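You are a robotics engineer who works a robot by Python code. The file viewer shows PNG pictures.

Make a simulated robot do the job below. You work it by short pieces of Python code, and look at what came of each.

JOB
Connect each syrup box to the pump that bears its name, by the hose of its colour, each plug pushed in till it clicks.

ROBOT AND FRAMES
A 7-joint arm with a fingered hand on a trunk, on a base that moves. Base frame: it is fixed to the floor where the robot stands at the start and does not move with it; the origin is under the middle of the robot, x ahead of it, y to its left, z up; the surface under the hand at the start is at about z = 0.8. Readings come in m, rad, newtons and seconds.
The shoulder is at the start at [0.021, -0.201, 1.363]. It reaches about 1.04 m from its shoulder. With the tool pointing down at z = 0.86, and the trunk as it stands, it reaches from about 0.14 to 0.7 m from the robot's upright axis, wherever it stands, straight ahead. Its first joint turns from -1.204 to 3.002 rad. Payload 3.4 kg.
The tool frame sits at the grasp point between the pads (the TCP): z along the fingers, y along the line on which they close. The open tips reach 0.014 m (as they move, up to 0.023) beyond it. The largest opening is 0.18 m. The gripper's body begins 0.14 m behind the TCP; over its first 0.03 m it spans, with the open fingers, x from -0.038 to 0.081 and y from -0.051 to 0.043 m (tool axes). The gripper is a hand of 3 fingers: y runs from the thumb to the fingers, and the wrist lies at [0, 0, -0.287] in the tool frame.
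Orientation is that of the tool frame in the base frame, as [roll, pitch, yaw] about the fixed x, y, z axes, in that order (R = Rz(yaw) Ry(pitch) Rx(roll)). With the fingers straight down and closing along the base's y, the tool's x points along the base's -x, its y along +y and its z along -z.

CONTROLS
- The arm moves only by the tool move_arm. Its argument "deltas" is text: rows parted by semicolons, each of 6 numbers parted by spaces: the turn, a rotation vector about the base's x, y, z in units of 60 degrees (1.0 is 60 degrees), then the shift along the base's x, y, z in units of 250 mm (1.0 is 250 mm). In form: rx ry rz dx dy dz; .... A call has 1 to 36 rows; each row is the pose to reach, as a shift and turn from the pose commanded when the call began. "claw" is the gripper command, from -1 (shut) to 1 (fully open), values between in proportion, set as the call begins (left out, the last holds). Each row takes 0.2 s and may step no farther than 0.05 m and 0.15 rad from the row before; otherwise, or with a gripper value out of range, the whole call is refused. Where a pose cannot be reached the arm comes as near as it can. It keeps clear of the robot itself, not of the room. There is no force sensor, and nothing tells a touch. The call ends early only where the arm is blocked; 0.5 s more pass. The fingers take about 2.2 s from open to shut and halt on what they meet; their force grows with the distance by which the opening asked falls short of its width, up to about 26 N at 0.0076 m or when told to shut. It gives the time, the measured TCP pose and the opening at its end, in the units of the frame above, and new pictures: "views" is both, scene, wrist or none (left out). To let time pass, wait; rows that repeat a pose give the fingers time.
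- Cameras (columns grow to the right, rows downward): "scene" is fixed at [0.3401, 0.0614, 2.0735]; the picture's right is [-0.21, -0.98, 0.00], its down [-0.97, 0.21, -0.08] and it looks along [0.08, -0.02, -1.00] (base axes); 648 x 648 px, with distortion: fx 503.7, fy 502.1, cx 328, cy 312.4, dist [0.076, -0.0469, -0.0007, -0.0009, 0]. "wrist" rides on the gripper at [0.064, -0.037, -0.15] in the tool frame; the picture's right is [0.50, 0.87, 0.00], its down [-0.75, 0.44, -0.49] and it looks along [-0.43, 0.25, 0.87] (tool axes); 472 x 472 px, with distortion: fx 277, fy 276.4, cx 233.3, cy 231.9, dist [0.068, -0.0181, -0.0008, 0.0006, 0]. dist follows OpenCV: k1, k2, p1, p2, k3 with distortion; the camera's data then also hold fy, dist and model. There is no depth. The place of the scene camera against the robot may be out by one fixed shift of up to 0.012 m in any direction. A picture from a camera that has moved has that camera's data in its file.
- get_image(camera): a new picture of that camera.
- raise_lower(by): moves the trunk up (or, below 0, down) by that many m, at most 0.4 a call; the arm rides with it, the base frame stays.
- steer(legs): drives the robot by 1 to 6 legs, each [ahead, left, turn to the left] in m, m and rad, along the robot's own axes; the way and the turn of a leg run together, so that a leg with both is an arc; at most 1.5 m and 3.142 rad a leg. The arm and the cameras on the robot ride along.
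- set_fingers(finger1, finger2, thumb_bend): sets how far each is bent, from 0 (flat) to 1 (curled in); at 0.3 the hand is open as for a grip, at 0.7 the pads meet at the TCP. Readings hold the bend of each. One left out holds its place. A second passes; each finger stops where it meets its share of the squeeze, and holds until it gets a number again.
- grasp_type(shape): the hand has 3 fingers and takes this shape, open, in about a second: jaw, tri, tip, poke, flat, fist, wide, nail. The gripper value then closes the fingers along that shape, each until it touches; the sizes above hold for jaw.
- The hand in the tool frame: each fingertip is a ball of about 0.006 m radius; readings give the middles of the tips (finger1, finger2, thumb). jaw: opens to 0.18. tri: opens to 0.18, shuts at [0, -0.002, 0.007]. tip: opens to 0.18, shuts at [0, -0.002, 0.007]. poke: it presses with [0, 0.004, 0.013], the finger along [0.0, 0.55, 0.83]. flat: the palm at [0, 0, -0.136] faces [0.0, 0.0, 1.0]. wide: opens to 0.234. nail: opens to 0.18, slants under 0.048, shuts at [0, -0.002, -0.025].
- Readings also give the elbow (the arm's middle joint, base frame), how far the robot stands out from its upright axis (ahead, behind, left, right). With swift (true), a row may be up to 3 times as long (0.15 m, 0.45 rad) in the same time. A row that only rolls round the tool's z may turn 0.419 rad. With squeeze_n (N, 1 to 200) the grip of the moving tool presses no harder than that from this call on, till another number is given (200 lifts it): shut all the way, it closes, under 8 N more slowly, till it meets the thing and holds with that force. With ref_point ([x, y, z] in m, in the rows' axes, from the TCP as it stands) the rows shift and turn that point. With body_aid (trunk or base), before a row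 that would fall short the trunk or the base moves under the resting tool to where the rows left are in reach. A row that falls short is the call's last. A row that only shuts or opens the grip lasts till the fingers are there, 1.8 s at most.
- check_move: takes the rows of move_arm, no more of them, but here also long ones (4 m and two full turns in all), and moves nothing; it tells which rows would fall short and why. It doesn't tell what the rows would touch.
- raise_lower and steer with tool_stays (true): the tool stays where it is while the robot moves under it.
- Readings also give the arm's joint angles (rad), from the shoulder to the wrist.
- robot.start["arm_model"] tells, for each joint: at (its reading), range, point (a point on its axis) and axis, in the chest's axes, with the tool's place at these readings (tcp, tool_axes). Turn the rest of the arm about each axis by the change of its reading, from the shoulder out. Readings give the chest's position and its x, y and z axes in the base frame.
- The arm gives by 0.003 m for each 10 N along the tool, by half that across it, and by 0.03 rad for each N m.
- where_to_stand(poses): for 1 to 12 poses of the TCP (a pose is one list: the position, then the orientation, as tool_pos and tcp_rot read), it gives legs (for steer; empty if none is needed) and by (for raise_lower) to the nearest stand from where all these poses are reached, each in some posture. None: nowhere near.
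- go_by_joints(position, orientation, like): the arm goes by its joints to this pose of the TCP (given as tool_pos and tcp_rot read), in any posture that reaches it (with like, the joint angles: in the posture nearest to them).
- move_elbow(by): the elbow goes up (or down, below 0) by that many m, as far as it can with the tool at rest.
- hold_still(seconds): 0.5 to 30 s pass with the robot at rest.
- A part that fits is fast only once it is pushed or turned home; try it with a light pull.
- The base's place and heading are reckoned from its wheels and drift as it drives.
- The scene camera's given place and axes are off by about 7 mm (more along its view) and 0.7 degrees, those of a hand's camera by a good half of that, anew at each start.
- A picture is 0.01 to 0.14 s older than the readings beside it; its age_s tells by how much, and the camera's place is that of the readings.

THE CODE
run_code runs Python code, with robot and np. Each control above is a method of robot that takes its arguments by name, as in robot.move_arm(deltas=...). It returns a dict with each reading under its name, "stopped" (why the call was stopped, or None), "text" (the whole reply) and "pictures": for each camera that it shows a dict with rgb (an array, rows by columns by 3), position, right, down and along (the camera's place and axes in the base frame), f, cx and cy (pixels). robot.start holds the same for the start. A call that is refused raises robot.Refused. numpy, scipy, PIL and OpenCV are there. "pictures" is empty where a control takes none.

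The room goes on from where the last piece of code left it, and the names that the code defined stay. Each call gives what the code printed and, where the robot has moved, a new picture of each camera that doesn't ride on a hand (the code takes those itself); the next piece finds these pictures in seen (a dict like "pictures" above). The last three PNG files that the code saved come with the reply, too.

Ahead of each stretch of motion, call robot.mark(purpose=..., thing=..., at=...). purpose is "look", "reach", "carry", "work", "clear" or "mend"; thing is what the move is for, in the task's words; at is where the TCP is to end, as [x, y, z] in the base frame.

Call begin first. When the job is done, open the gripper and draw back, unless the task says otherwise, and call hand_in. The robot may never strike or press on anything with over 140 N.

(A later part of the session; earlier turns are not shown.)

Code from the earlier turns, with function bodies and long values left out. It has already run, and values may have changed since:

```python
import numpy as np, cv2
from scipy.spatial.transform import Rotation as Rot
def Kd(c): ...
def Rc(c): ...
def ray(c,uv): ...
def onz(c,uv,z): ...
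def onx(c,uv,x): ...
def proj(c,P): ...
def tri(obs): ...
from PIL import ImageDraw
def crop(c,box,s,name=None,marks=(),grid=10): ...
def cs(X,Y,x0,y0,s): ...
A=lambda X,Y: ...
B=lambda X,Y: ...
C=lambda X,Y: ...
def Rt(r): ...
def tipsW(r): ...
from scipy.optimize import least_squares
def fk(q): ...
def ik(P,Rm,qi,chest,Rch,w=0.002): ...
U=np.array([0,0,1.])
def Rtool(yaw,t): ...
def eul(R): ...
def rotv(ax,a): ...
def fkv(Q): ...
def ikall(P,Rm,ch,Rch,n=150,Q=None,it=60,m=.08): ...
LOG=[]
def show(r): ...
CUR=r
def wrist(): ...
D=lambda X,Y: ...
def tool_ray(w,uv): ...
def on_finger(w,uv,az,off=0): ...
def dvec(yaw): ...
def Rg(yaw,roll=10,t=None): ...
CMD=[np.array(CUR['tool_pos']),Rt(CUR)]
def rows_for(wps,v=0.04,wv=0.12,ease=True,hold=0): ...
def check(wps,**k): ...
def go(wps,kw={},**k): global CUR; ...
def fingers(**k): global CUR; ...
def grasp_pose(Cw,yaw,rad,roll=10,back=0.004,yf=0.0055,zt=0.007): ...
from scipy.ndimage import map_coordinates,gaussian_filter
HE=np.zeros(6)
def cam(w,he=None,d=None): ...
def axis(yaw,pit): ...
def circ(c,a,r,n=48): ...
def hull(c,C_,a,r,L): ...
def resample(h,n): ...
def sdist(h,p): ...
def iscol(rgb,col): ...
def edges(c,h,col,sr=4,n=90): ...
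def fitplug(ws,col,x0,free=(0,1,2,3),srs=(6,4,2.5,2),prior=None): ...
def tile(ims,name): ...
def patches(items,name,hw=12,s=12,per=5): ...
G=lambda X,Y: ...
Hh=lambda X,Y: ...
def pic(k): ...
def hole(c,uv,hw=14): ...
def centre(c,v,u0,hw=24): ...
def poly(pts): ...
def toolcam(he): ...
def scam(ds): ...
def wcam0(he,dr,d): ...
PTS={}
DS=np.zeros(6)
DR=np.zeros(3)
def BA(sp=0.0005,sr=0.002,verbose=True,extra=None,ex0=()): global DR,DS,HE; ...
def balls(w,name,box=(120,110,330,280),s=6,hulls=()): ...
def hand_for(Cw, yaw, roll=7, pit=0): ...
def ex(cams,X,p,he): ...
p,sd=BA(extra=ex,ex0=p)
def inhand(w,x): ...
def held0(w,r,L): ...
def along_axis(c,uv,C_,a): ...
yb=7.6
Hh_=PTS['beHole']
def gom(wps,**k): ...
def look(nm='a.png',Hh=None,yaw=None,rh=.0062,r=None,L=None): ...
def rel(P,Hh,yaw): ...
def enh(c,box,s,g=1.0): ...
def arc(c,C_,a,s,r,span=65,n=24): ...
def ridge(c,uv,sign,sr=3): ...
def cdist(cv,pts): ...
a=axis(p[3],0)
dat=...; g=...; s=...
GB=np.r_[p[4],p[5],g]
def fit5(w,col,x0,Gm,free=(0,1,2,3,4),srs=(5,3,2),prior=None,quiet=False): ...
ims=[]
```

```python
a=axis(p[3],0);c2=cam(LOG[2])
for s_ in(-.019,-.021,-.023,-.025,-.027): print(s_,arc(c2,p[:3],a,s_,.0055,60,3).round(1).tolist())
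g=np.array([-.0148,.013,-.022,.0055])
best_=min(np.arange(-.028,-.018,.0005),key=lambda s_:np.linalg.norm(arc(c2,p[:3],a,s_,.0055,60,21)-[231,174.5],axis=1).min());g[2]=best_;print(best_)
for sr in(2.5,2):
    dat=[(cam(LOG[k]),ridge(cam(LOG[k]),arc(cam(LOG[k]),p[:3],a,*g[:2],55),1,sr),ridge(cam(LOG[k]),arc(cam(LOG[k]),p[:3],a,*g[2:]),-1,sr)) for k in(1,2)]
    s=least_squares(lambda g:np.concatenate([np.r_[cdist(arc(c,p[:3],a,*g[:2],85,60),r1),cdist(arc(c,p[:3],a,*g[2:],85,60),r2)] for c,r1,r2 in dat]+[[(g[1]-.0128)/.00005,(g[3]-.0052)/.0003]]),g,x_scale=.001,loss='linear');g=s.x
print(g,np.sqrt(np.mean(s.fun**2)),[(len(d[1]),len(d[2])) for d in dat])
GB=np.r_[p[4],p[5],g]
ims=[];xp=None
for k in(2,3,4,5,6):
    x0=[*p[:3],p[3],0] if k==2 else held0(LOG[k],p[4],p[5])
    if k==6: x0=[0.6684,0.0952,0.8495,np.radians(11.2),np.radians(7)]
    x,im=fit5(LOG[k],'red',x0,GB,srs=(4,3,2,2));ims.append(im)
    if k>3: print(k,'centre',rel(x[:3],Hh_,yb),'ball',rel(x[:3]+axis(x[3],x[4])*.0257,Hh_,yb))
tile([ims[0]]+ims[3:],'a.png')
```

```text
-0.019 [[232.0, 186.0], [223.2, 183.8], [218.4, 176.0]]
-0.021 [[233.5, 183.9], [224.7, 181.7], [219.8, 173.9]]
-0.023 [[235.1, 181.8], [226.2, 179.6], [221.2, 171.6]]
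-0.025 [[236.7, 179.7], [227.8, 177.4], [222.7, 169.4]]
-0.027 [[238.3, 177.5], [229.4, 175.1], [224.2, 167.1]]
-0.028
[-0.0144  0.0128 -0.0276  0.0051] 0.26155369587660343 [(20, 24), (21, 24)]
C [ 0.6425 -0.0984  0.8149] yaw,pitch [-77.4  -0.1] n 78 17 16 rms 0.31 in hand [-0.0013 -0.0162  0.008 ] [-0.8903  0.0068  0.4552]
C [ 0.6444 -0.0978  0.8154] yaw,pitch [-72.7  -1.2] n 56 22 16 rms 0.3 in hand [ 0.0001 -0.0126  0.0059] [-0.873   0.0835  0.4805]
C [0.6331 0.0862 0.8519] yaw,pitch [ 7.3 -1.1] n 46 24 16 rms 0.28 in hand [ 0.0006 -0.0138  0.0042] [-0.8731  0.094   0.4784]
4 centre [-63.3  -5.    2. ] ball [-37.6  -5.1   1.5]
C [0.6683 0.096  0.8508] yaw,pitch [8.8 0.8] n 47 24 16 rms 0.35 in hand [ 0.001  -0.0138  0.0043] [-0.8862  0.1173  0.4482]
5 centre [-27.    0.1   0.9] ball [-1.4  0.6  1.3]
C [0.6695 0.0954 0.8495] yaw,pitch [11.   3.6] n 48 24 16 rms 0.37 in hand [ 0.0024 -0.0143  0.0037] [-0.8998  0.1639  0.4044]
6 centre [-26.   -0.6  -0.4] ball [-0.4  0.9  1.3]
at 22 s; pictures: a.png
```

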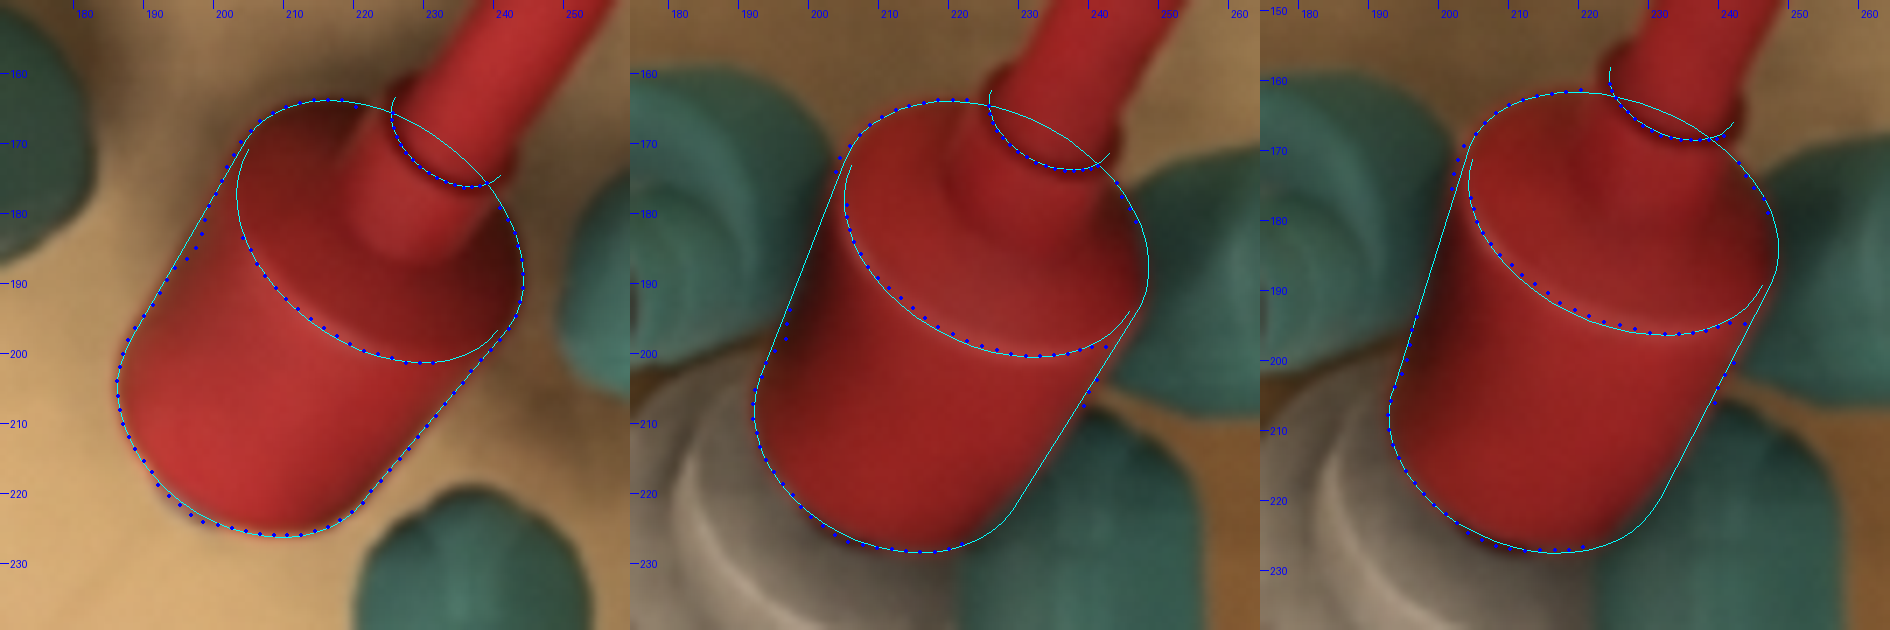

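```python
def pivot(pt,dyaw,dpit,shift,yaw):
    Q=Rot.from_rotvec(U*np.radians(dyaw)-dvec(yaw+90)*np.radians(dpit)).as_matrix()
    s=np.array(shift)*1e-3
    return pt+Q@(CMD[0]-pt)+dvec(yaw)*s[0]+dvec(yaw+90)*s[1]+U*s[2],Q@CMD[1]
w1=pivot(Hh_,-3.3,-3.6,[0,-.7,-1.0],yb);w2=(w1[0]+dvec(yb)*0.003,w1[1])
go([w1,w2],v=0.0015,wv=0.04,ease=False)
def state(col,Gm,Hh,yaw,x0=None,nose=.0257,nm='a.png',srs=(5,3,2,2)):
    global XH
    w=wrist()
    if x0 is None:
        c=w['P']+w['R']@XH[0];a=w['R']@XH[1];x0=[*c,np.arctan2(a[1],a[0]),np.arcsin(a[2])]
    x,im=fit5(w,col,x0,Gm,srs=srs);XH=inhand(w,x)
    print('centre',rel(x[:3],Hh,yaw),'nose',rel(x[:3]+axis(x[3],x[4])*nose,Hh,yaw),'dyaw,pitch',(np.degrees(x[3])-yaw).round(1),np.degrees(x[4]).round(1))
    c=cam(w);im2=crop(c,(140,140,290,290),5);d=ImageDraw.Draw(im2)
    for r_ in((.0062,.0165) if Gm[0]>.011 else (.0042,.0115)):
        uv=proj(c,circ(Hh,dvec(yaw),r_));d.line([((q[0]-139.5)*5,(q[1]-139.5)*5) for q in np.r_[uv,uv[:1]]],fill=(0,255,255))
    tile([im,im2],nm);return x
XH=inhand(LOG[6],x)
x=state('red',GB,Hh_,yb)
```

```text
t 23.4 stopped None pos [0.6743, 0.1099, 0.8561] err mm [-2.2 -0.7  1.3] rot err [0.001 0.    0.001] q [1.194, 0.967, -1.707, 1.468, 1.108, -0.74, -0.672] tips [[0.0116, 0.0011, 0.0068], [-0.0031, 0.0042, 0.0059], [0.0003, -0.0306, 0.011]]
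wrist pic 7
C [0.6732 0.0958 0.8493] yaw,pitch [9.5 1.7] n 47 23 16 rms 0.32 in hand [ 0.0027 -0.0148  0.0044] [-0.9039  0.1902  0.3832]
centre [-22.2  -0.7  -0.5] nose [3.5 0.1 0.3] dyaw,pitch 1.9 1.7
at 23 s; pictures: scene, a.png
```

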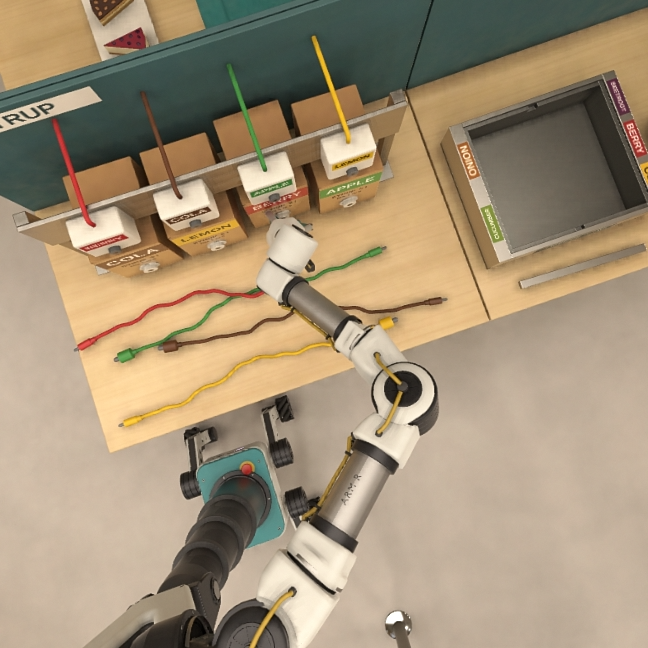

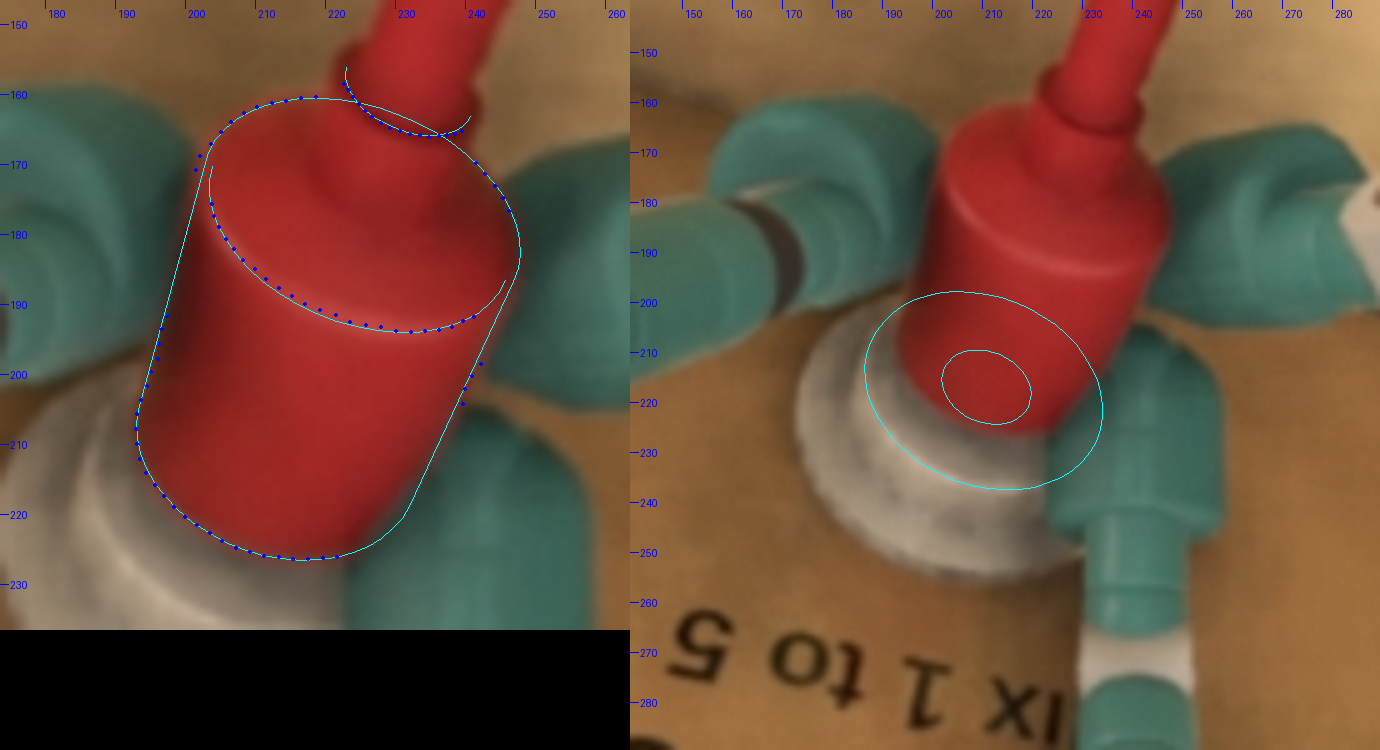

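```python
go([(CMD[0]+dvec(yb)*0.0085+dvec(yb+90)*0.0004,CMD[1])],v=0.002,ease=False,hold=1)
x=state('red',GB,Hh_,yb)
crop(seen['scene'],(255,195,320,260),12,'b.png')
```

```text
t 24.8 stopped None pos [0.6808, 0.1128, 0.8549] err mm [-4.1  0.7  0.1] rot err [-0.002  0.004 -0.008] q [1.197, 0.944, -1.703, 1.436, 1.129, -0.747, -0.688] tips [[0.0132, -0.0011, 0.0063], [0.0009, 0.0025, 0.0051], [0.0003, -0.0306, 0.011]]
wrist pic 8
C [0.6754 0.0975 0.849 ] yaw,pitch [9.9 2.3] n 46 23 16 rms 0.36 in hand [ 0.0061 -0.016   0.0019] [-0.9053  0.208   0.3704]
centre [-19.8   0.7  -0.9] nose [5.8 1.7 0.2] dyaw,pitch 2.3 2.3
at 25 s; pictures: scene, a.png, b.png
```

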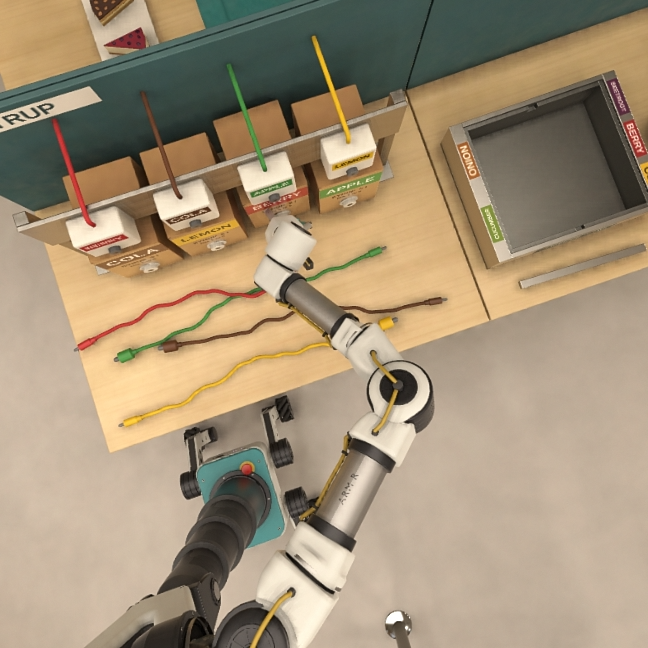

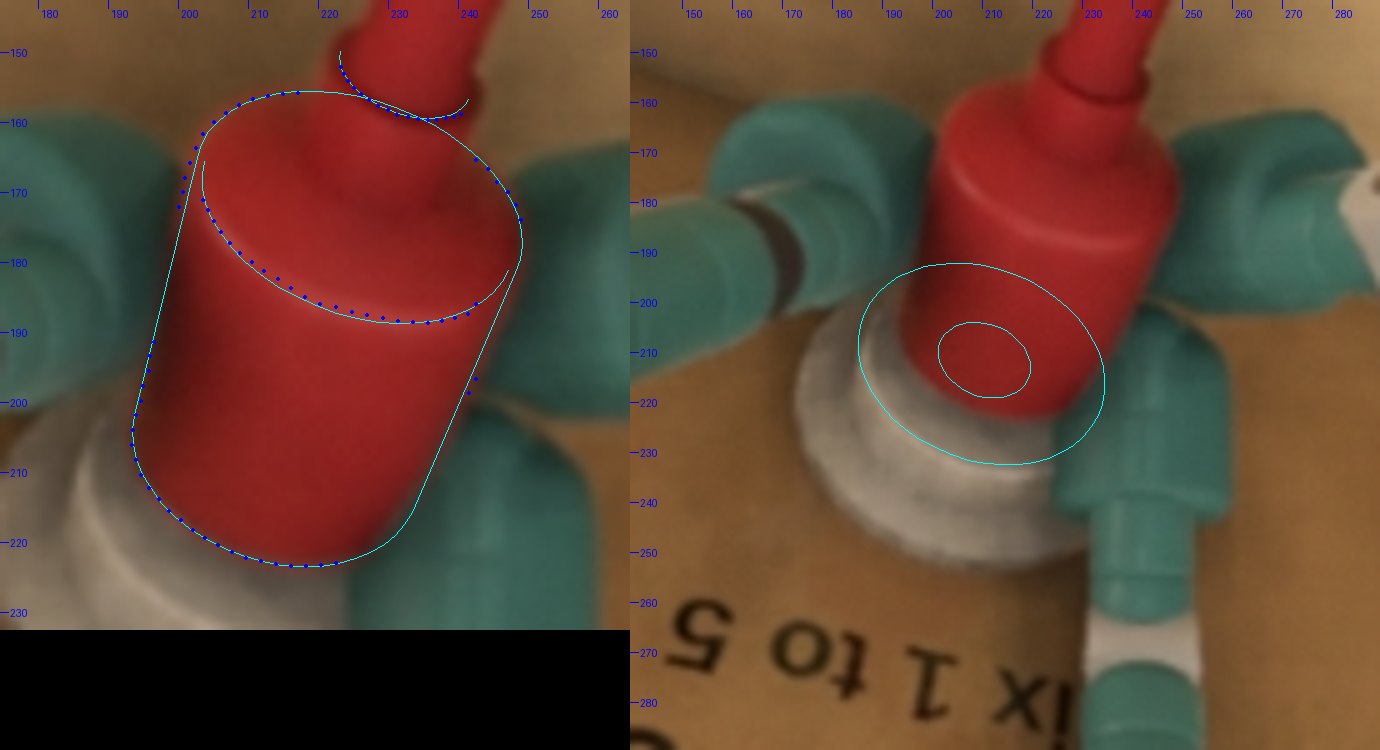

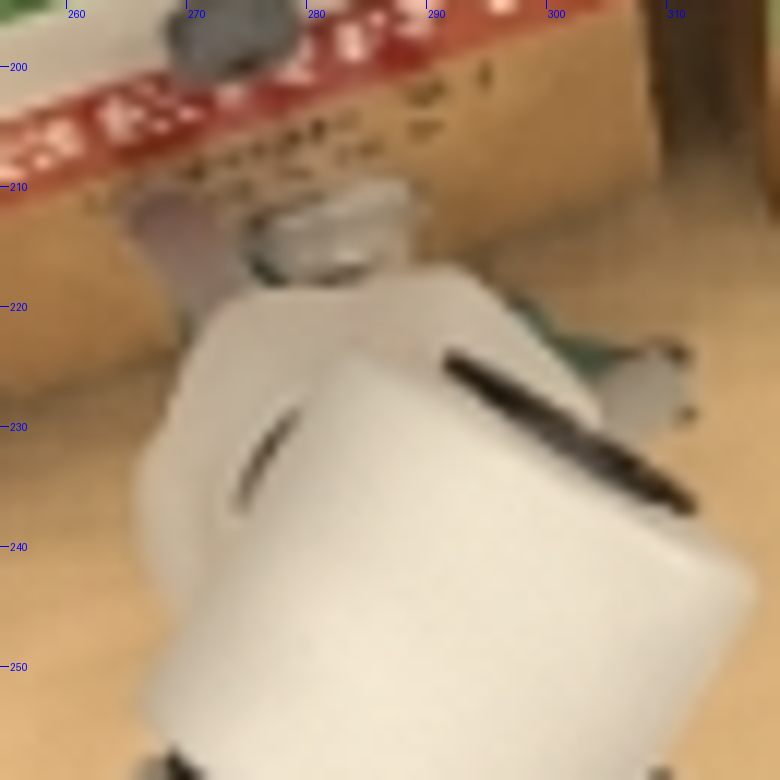

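```python
print(CUR['text'])
go([(CMD[0]+dvec(yb)*0.004-dvec(yb+90)*0.0005+[0,0,.0007],CMD[1])],v=0.002,ease=False,hold=1)
x=state('red',GB,Hh_,yb);print(CUR['bend'])
crop(seen['scene'],(255,195,320,260),12,'b.png')
```

```text
time: 24.8
tool_pos: [0.6808, 0.1128, 0.8549]
tcp_rot: [3.019, 0.403, 3.06]
grip_width: 0.0183
shape: fingers
bend: [0.68, 0.72, 0.63]
fingertips: [[0.0132, -0.0011, 0.0063], [0.0009, 0.0025, 0.0051], [0.0003, -0.0306, 0.011]]
joint angles: [1.197, 0.944, -1.703, 1.436, 1.129, -0.747, -0.688]
elbow: [0.2493, -0.0351, 1.2676]
joints allow a turn about the tool's z of: [5.236, -2.443]
trunk travel left (down, up): [-0.468, 0.074]
robot x, y, heading: [-0.0608, 0.4257, 0.118]
stands out: [0.725, 0.261, 0.256, 0.573]
chest position: [-0.0579, 0.4186, 1.3638]
chest axes: [[0.9926, 0.1213, -0.0039], [-0.1213, 0.9926, 0.0048], [0.0045, -0.0043, 1.0]]
t 25.7 stopped None pos [0.6834, 0.1123, 0.8544] err mm [-5.5  0.2 -1.1] rot err [-0.001  0.009 -0.006] q [1.199, 0.935, -1.702, 1.421, 1.141, -0.749, -0.698] tips [[0.0138, -0.0009, 0.0072], [0.0036, 0.0023, 0.0045], [0.0003, -0.0306, 0.011]]
wrist pic 9
C [0.675  0.0964 0.8492] yaw,pitch [10.1  1.7] n 45 24 16 rms 0.39 in hand [ 0.0086 -0.0167 -0.    ] [-0.9027  0.2087  0.3762]
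centre [-20.4  -0.4  -0.6] nose [5.3 0.7 0.1] dyaw,pitch 2.5 1.7
[0.68, 0.72, 0.63]
at 26 s; pictures: scene, a.png, b.png
```

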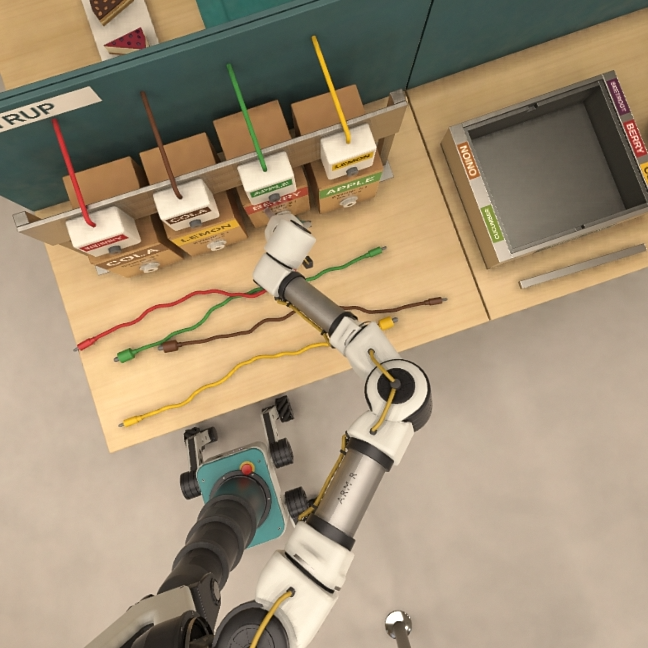

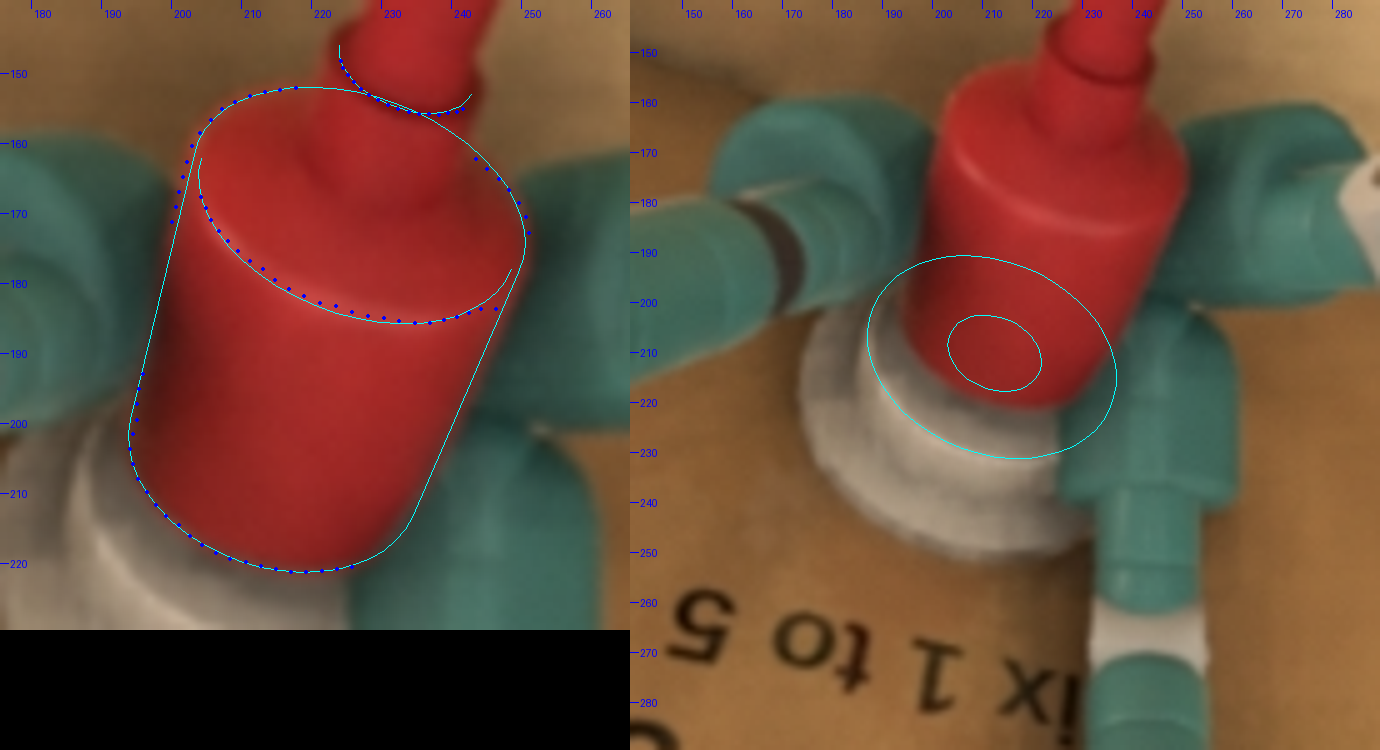

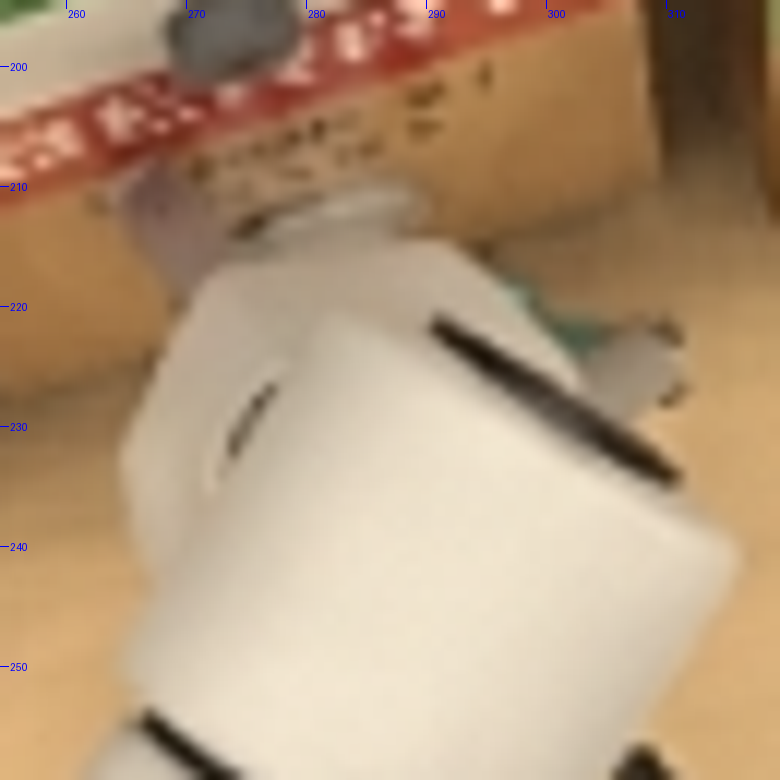

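```python
go([(CMD[0]-dvec(yb)*0.012,CMD[1])],v=0.004,ease=False)
XH=(XH[0]+np.array([-.005,.001,.003]),XH[1])
x=state('red',GB,Hh_,yb,x0=x);print(CUR['bend'])
crop(seen['scene'],(255,195,320,260),12,'b.png')
```

```text
t 27.1 stopped None pos [0.6785, 0.1098, 0.8528] err mm [ 1.5 -0.7 -2.7] rot err [-0.001 -0.003  0.005] q [1.187, 0.962, -1.7, 1.461, 1.101, -0.738, -0.674] tips [[0.0108, 0.0029, 0.0072], [-0.005, 0.0062, 0.0062], [0.0003, -0.0271, 0.0116]]
wrist pic 10
C [0.6745 0.0977 0.852 ] yaw,pitch [ 6.2 -1.8] n 49 24 16 rms 0.38 in hand [ 0.0032 -0.0121 -0.0021] [-0.8897  0.1233  0.4395]
centre [-20.7   1.    2.2] nose [4.9 0.4 1.4] dyaw,pitch -1.4 -1.8
[0.68, 0.69, 0.64]
at 27 s; pictures: scene, a.png, b.png
```

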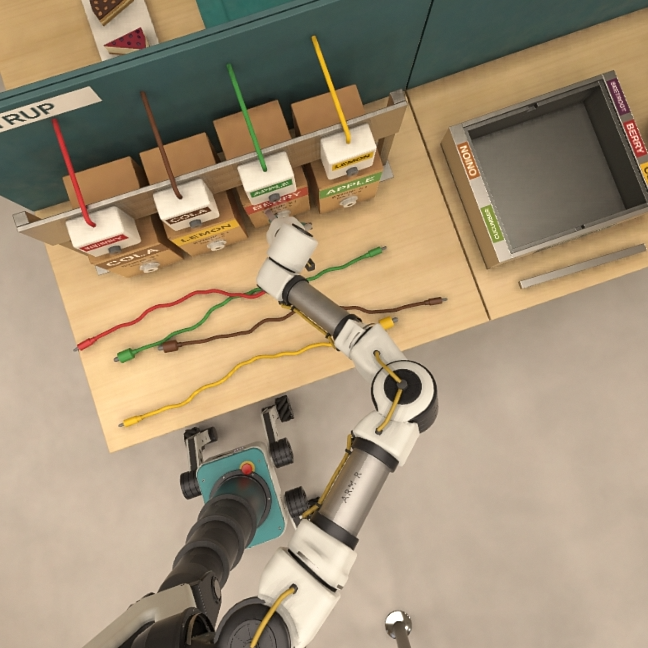

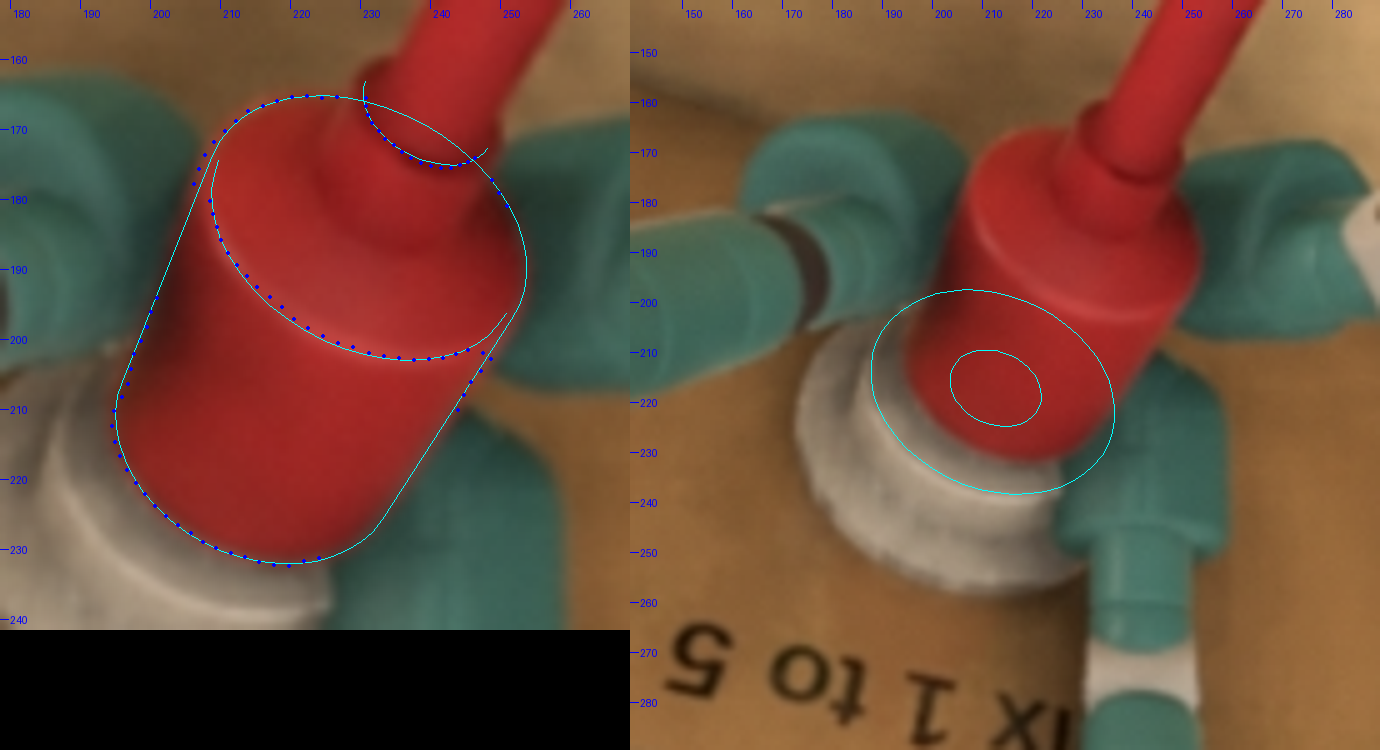

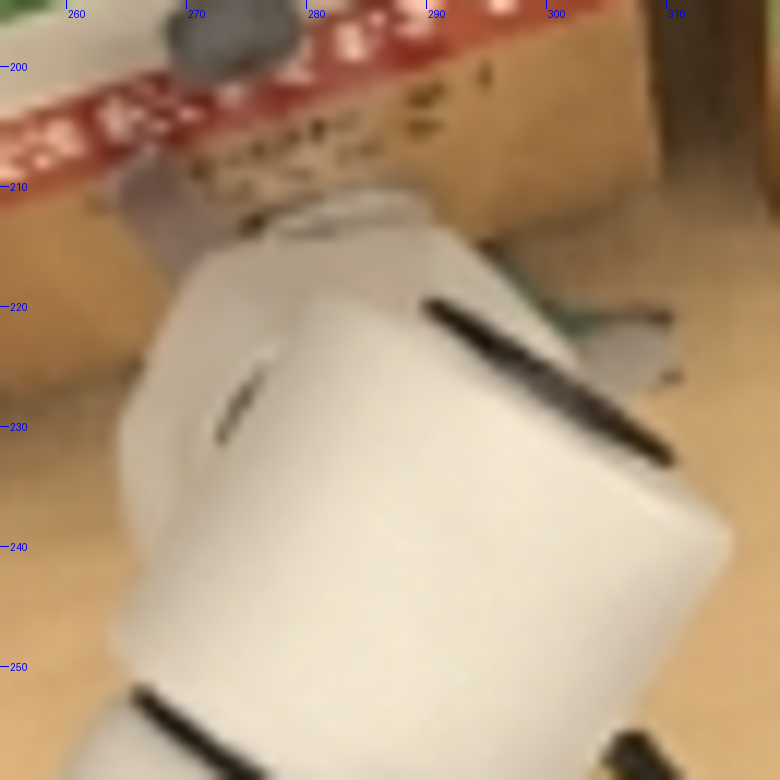

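```python
go([(CMD[0]-dvec(yb)*0.004+[0,0,.002],CMD[1])],v=0.003,ease=False)
x=state('red',GB,Hh_,yb,x0=x);print(CUR['bend'],CUR['chest position'])
```

```text
t 27.9 stopped None pos [0.6757, 0.1103, 0.8535] err mm [ 2.7  0.3 -4. ] rot err [ 0.004 -0.003  0.007] q [1.187, 0.97, -1.698, 1.477, 1.098, -0.738, -0.67] tips [[0.0099, 0.0022, 0.0074], [-0.0063, 0.0064, 0.0067], [0.0003, -0.0271, 0.0116]]
wrist pic 11
C [0.6732 0.098  0.8521] yaw,pitch [ 5.9 -3. ] n 47 23 16 rms 0.34 in hand [ 0.0021 -0.0124 -0.0009] [-0.8822  0.1137  0.457 ]
centre [-22.    1.5   2.2] nose [3.7 0.7 0.9] dyaw,pitch -1.7 -3.0
[0.69, 0.69, 0.64] [-0.052, 0.416, 1.364]
at 28 s; pictures: scene, a.png
```

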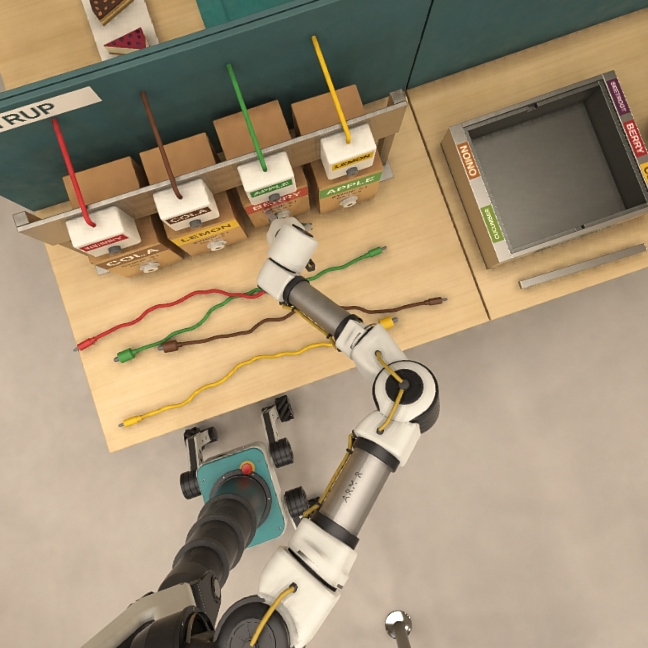

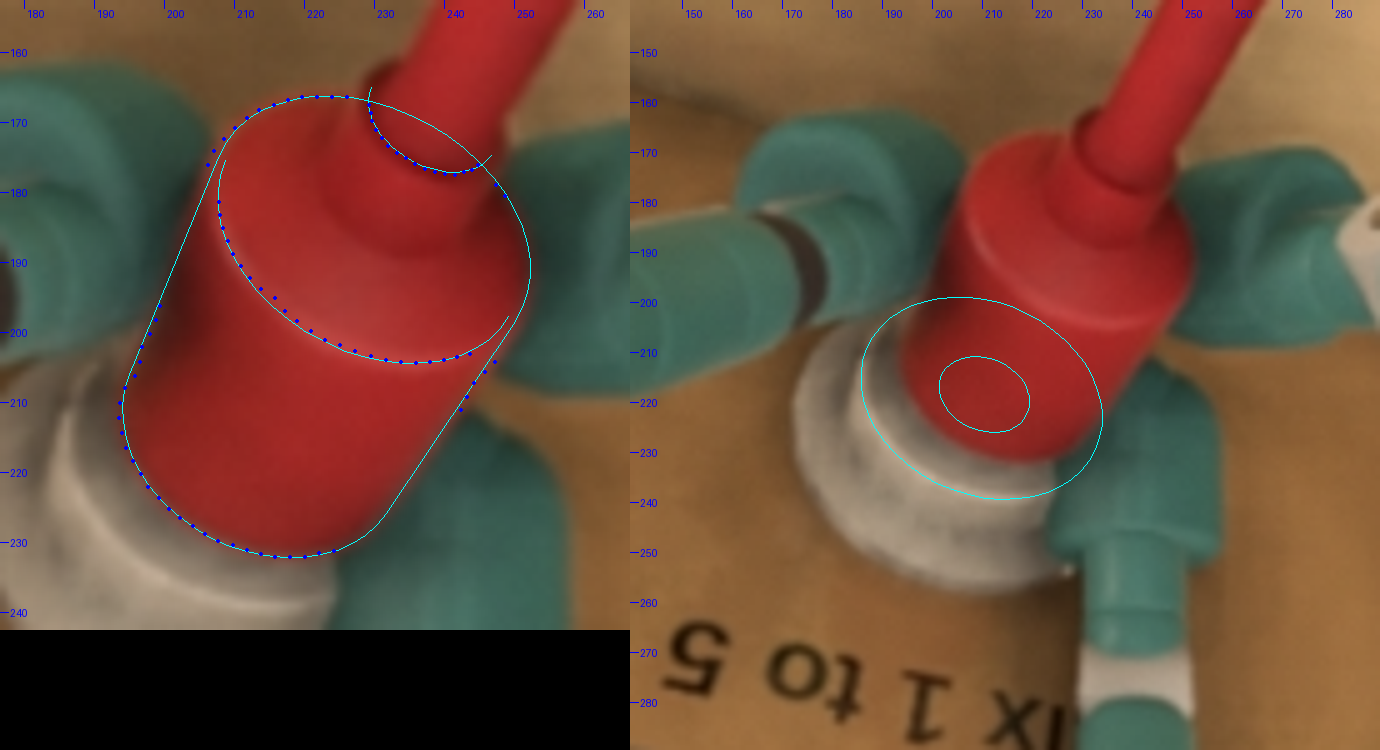

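```python
def overlay(c,box,s,curves,g=None):
    im=enh(c,box,s,g) if g else crop(c,box,s);d=ImageDraw.Draw(im)
    for P_ in curves:
        uv=proj(c,P_);d.line([((q[0]-box[0]+.5)*s,(q[1]-box[1]+.5)*s) for q in np.r_[uv,uv[:1]]],fill=(0,255,255))
    return im
def sock(H_,yaw): 
    a=dvec(yaw);return [circ(H_,a,.0062),circ(H_,a,.0165),circ(H_+a*.010,a,.0165),circ(H_+a*.010,a,.0235),circ(H_+a*.013,a,.0235)]
tile([overlay(cam(LOG[2]),(280,215,370,325),7,sock(PTS['apHole'],6.3)),overlay(cam(LOG[0]),(385,130,465,200),9,sock(PTS['beHole'],8))],'a.png')
a=axis(p[3],0);cw=wcam0(HE,DR,np.zeros(6))
cv=[circ(p[:3]-a*.015,a,.0133),circ(p[:3]+a*.015,a,.0133),circ(p[:3]+a*.015,a,.0055),circ(p[:3]+a*.0257,a,.0055),circ(p[:3]+a*.031,a,.001)]
tile([overlay(cw,(295,252,335,285),16,cv),overlay(scam(DS),(348,212,384,240),16,cv),overlay(cam(LOG[0]),(215,140,260,180),14,cv)],'b.png')
```

```text
at 28 s; pictures: a.png, b.png
```

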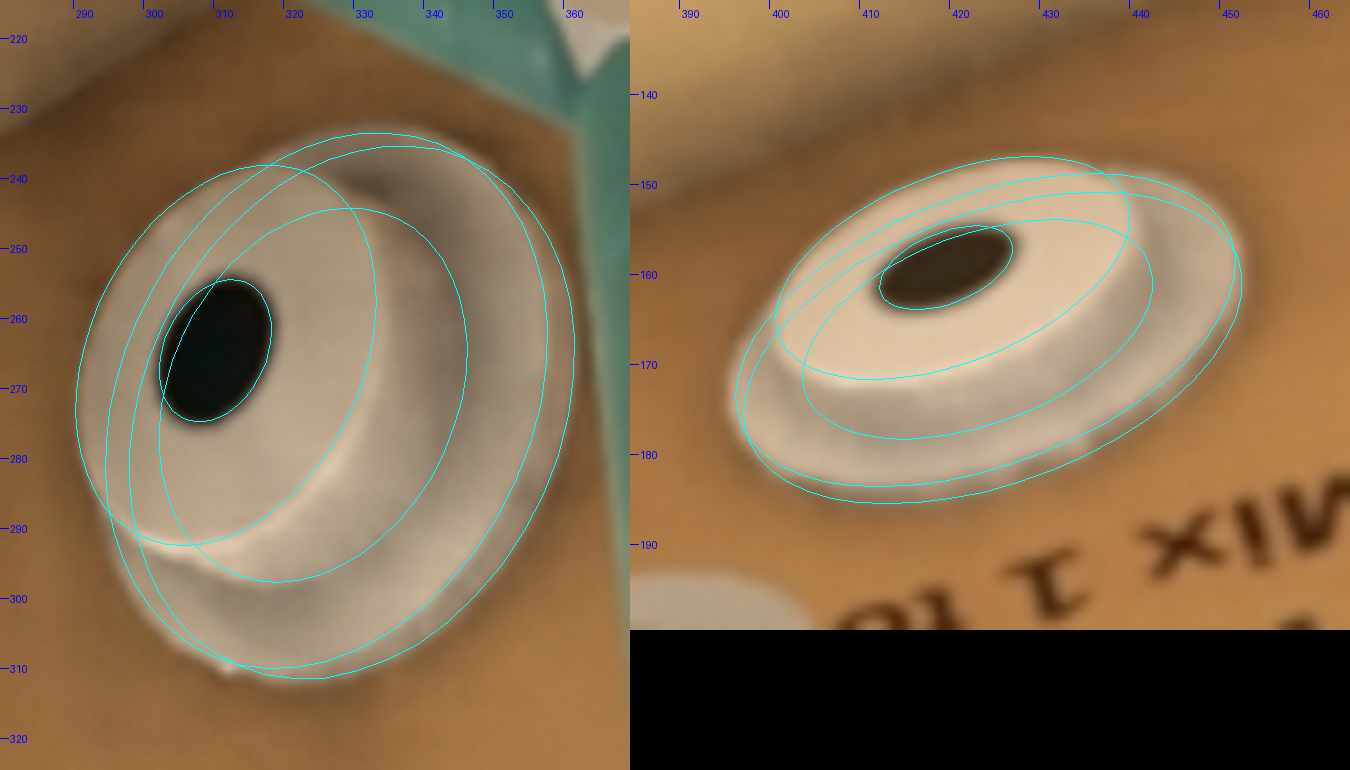

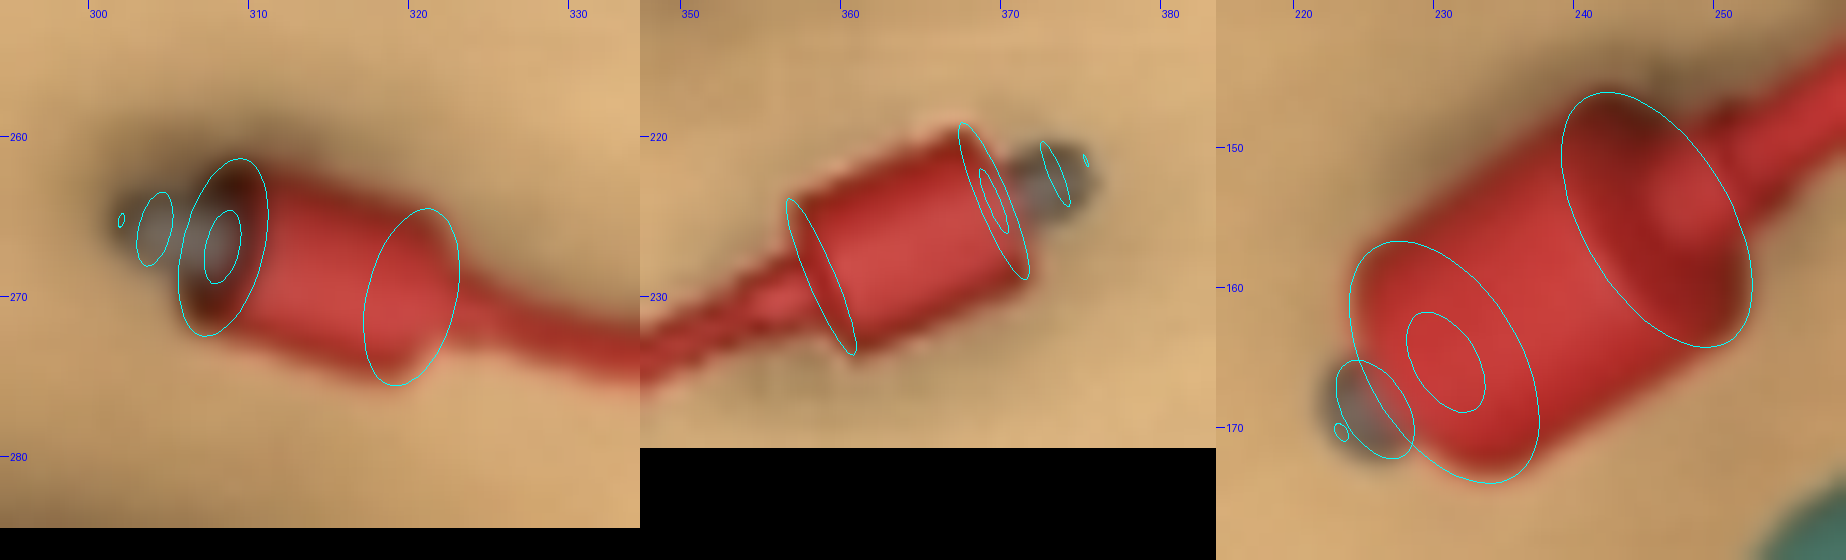

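```python
sc=scam(DS)
def plug_scene(rear,tip,rad):
    a_,b_=onz(sc,rear,.8012+rad),onz(sc,tip,.8012+rad);d=b_-a_;d/=np.linalg.norm(d);return a_,b_,np.degrees(np.arctan2(d[1],d[0]))
a_,b_,yg=plug_scene(B(380,1036),B(265,1082),.0133);Cg=b_-dvec(yg)*.031;print(Cg,yg)
robot.mark(purpose='clear',thing='big plug of the red hose in the BERRY box',at=[0.63,0.112,0.90])
fingers(finger1=0.67,finger2=0.675,thumb_bend=0.53)
w=wrist()
P0,R0=CMD
w1=(P0+dvec(yb+90)*0.004-dvec(yb)*0.008+[0,0,0.004],R0);w2=(P0+dvec(yb+90)*0.008-dvec(yb)*0.04+[0,0,0.05],R0)
w3=(np.array([0.50,0.27,0.97]),Rg(20,7))
robot.mark(purpose='reach',thing='big plug of the green hose',at=[float(v) for v in Cg])
go([w1,w2,w3],v=0.035)
w=wrist();crop(w,(0,0,472,472),3,'a.png',grid=20)
x,im=fit5(LOG[-2],'red',x,GB);print(rel(x[:3],Hh_,yb));im.save('b.png')
```

```text
[0.4411 0.5419 0.8145] 100.88637427622898
t 29.3 None pos [0.6732, 0.1105, 0.8582] bend [0.67, 0.69, 0.44] w 0.0425 tips [[0.0122, 0.0038, 0.0071], [-0.0078, 0.0068, 0.0068], [0.0003, -0.0518, 0.0098]]
wrist pic 12
t 32.1 stopped None pos [0.5021, 0.268, 0.9713] err mm [ 2.1 -2.   1.3] rot err [ 0.003  0.001 -0.004] q [1.25, 1.203, -1.696, 2.262, 0.841, -0.958, -0.497] tips [[0.0107, 0.0056, 0.0068], [-0.0115, 0.0073, 0.0067], [-0.0004, -0.0454, 0.0078]]
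wrist pic 13
C [0.6738 0.0965 0.8508] yaw,pitch [8.7 0.7] n 64 24 16 rms 0.32 in hand [ 0.0015 -0.0147  0.0057] [-0.8988  0.1749  0.4019]
[-21.5  -0.1   0.9]
at 32 s; pictures: scene, a.png, b.png
```

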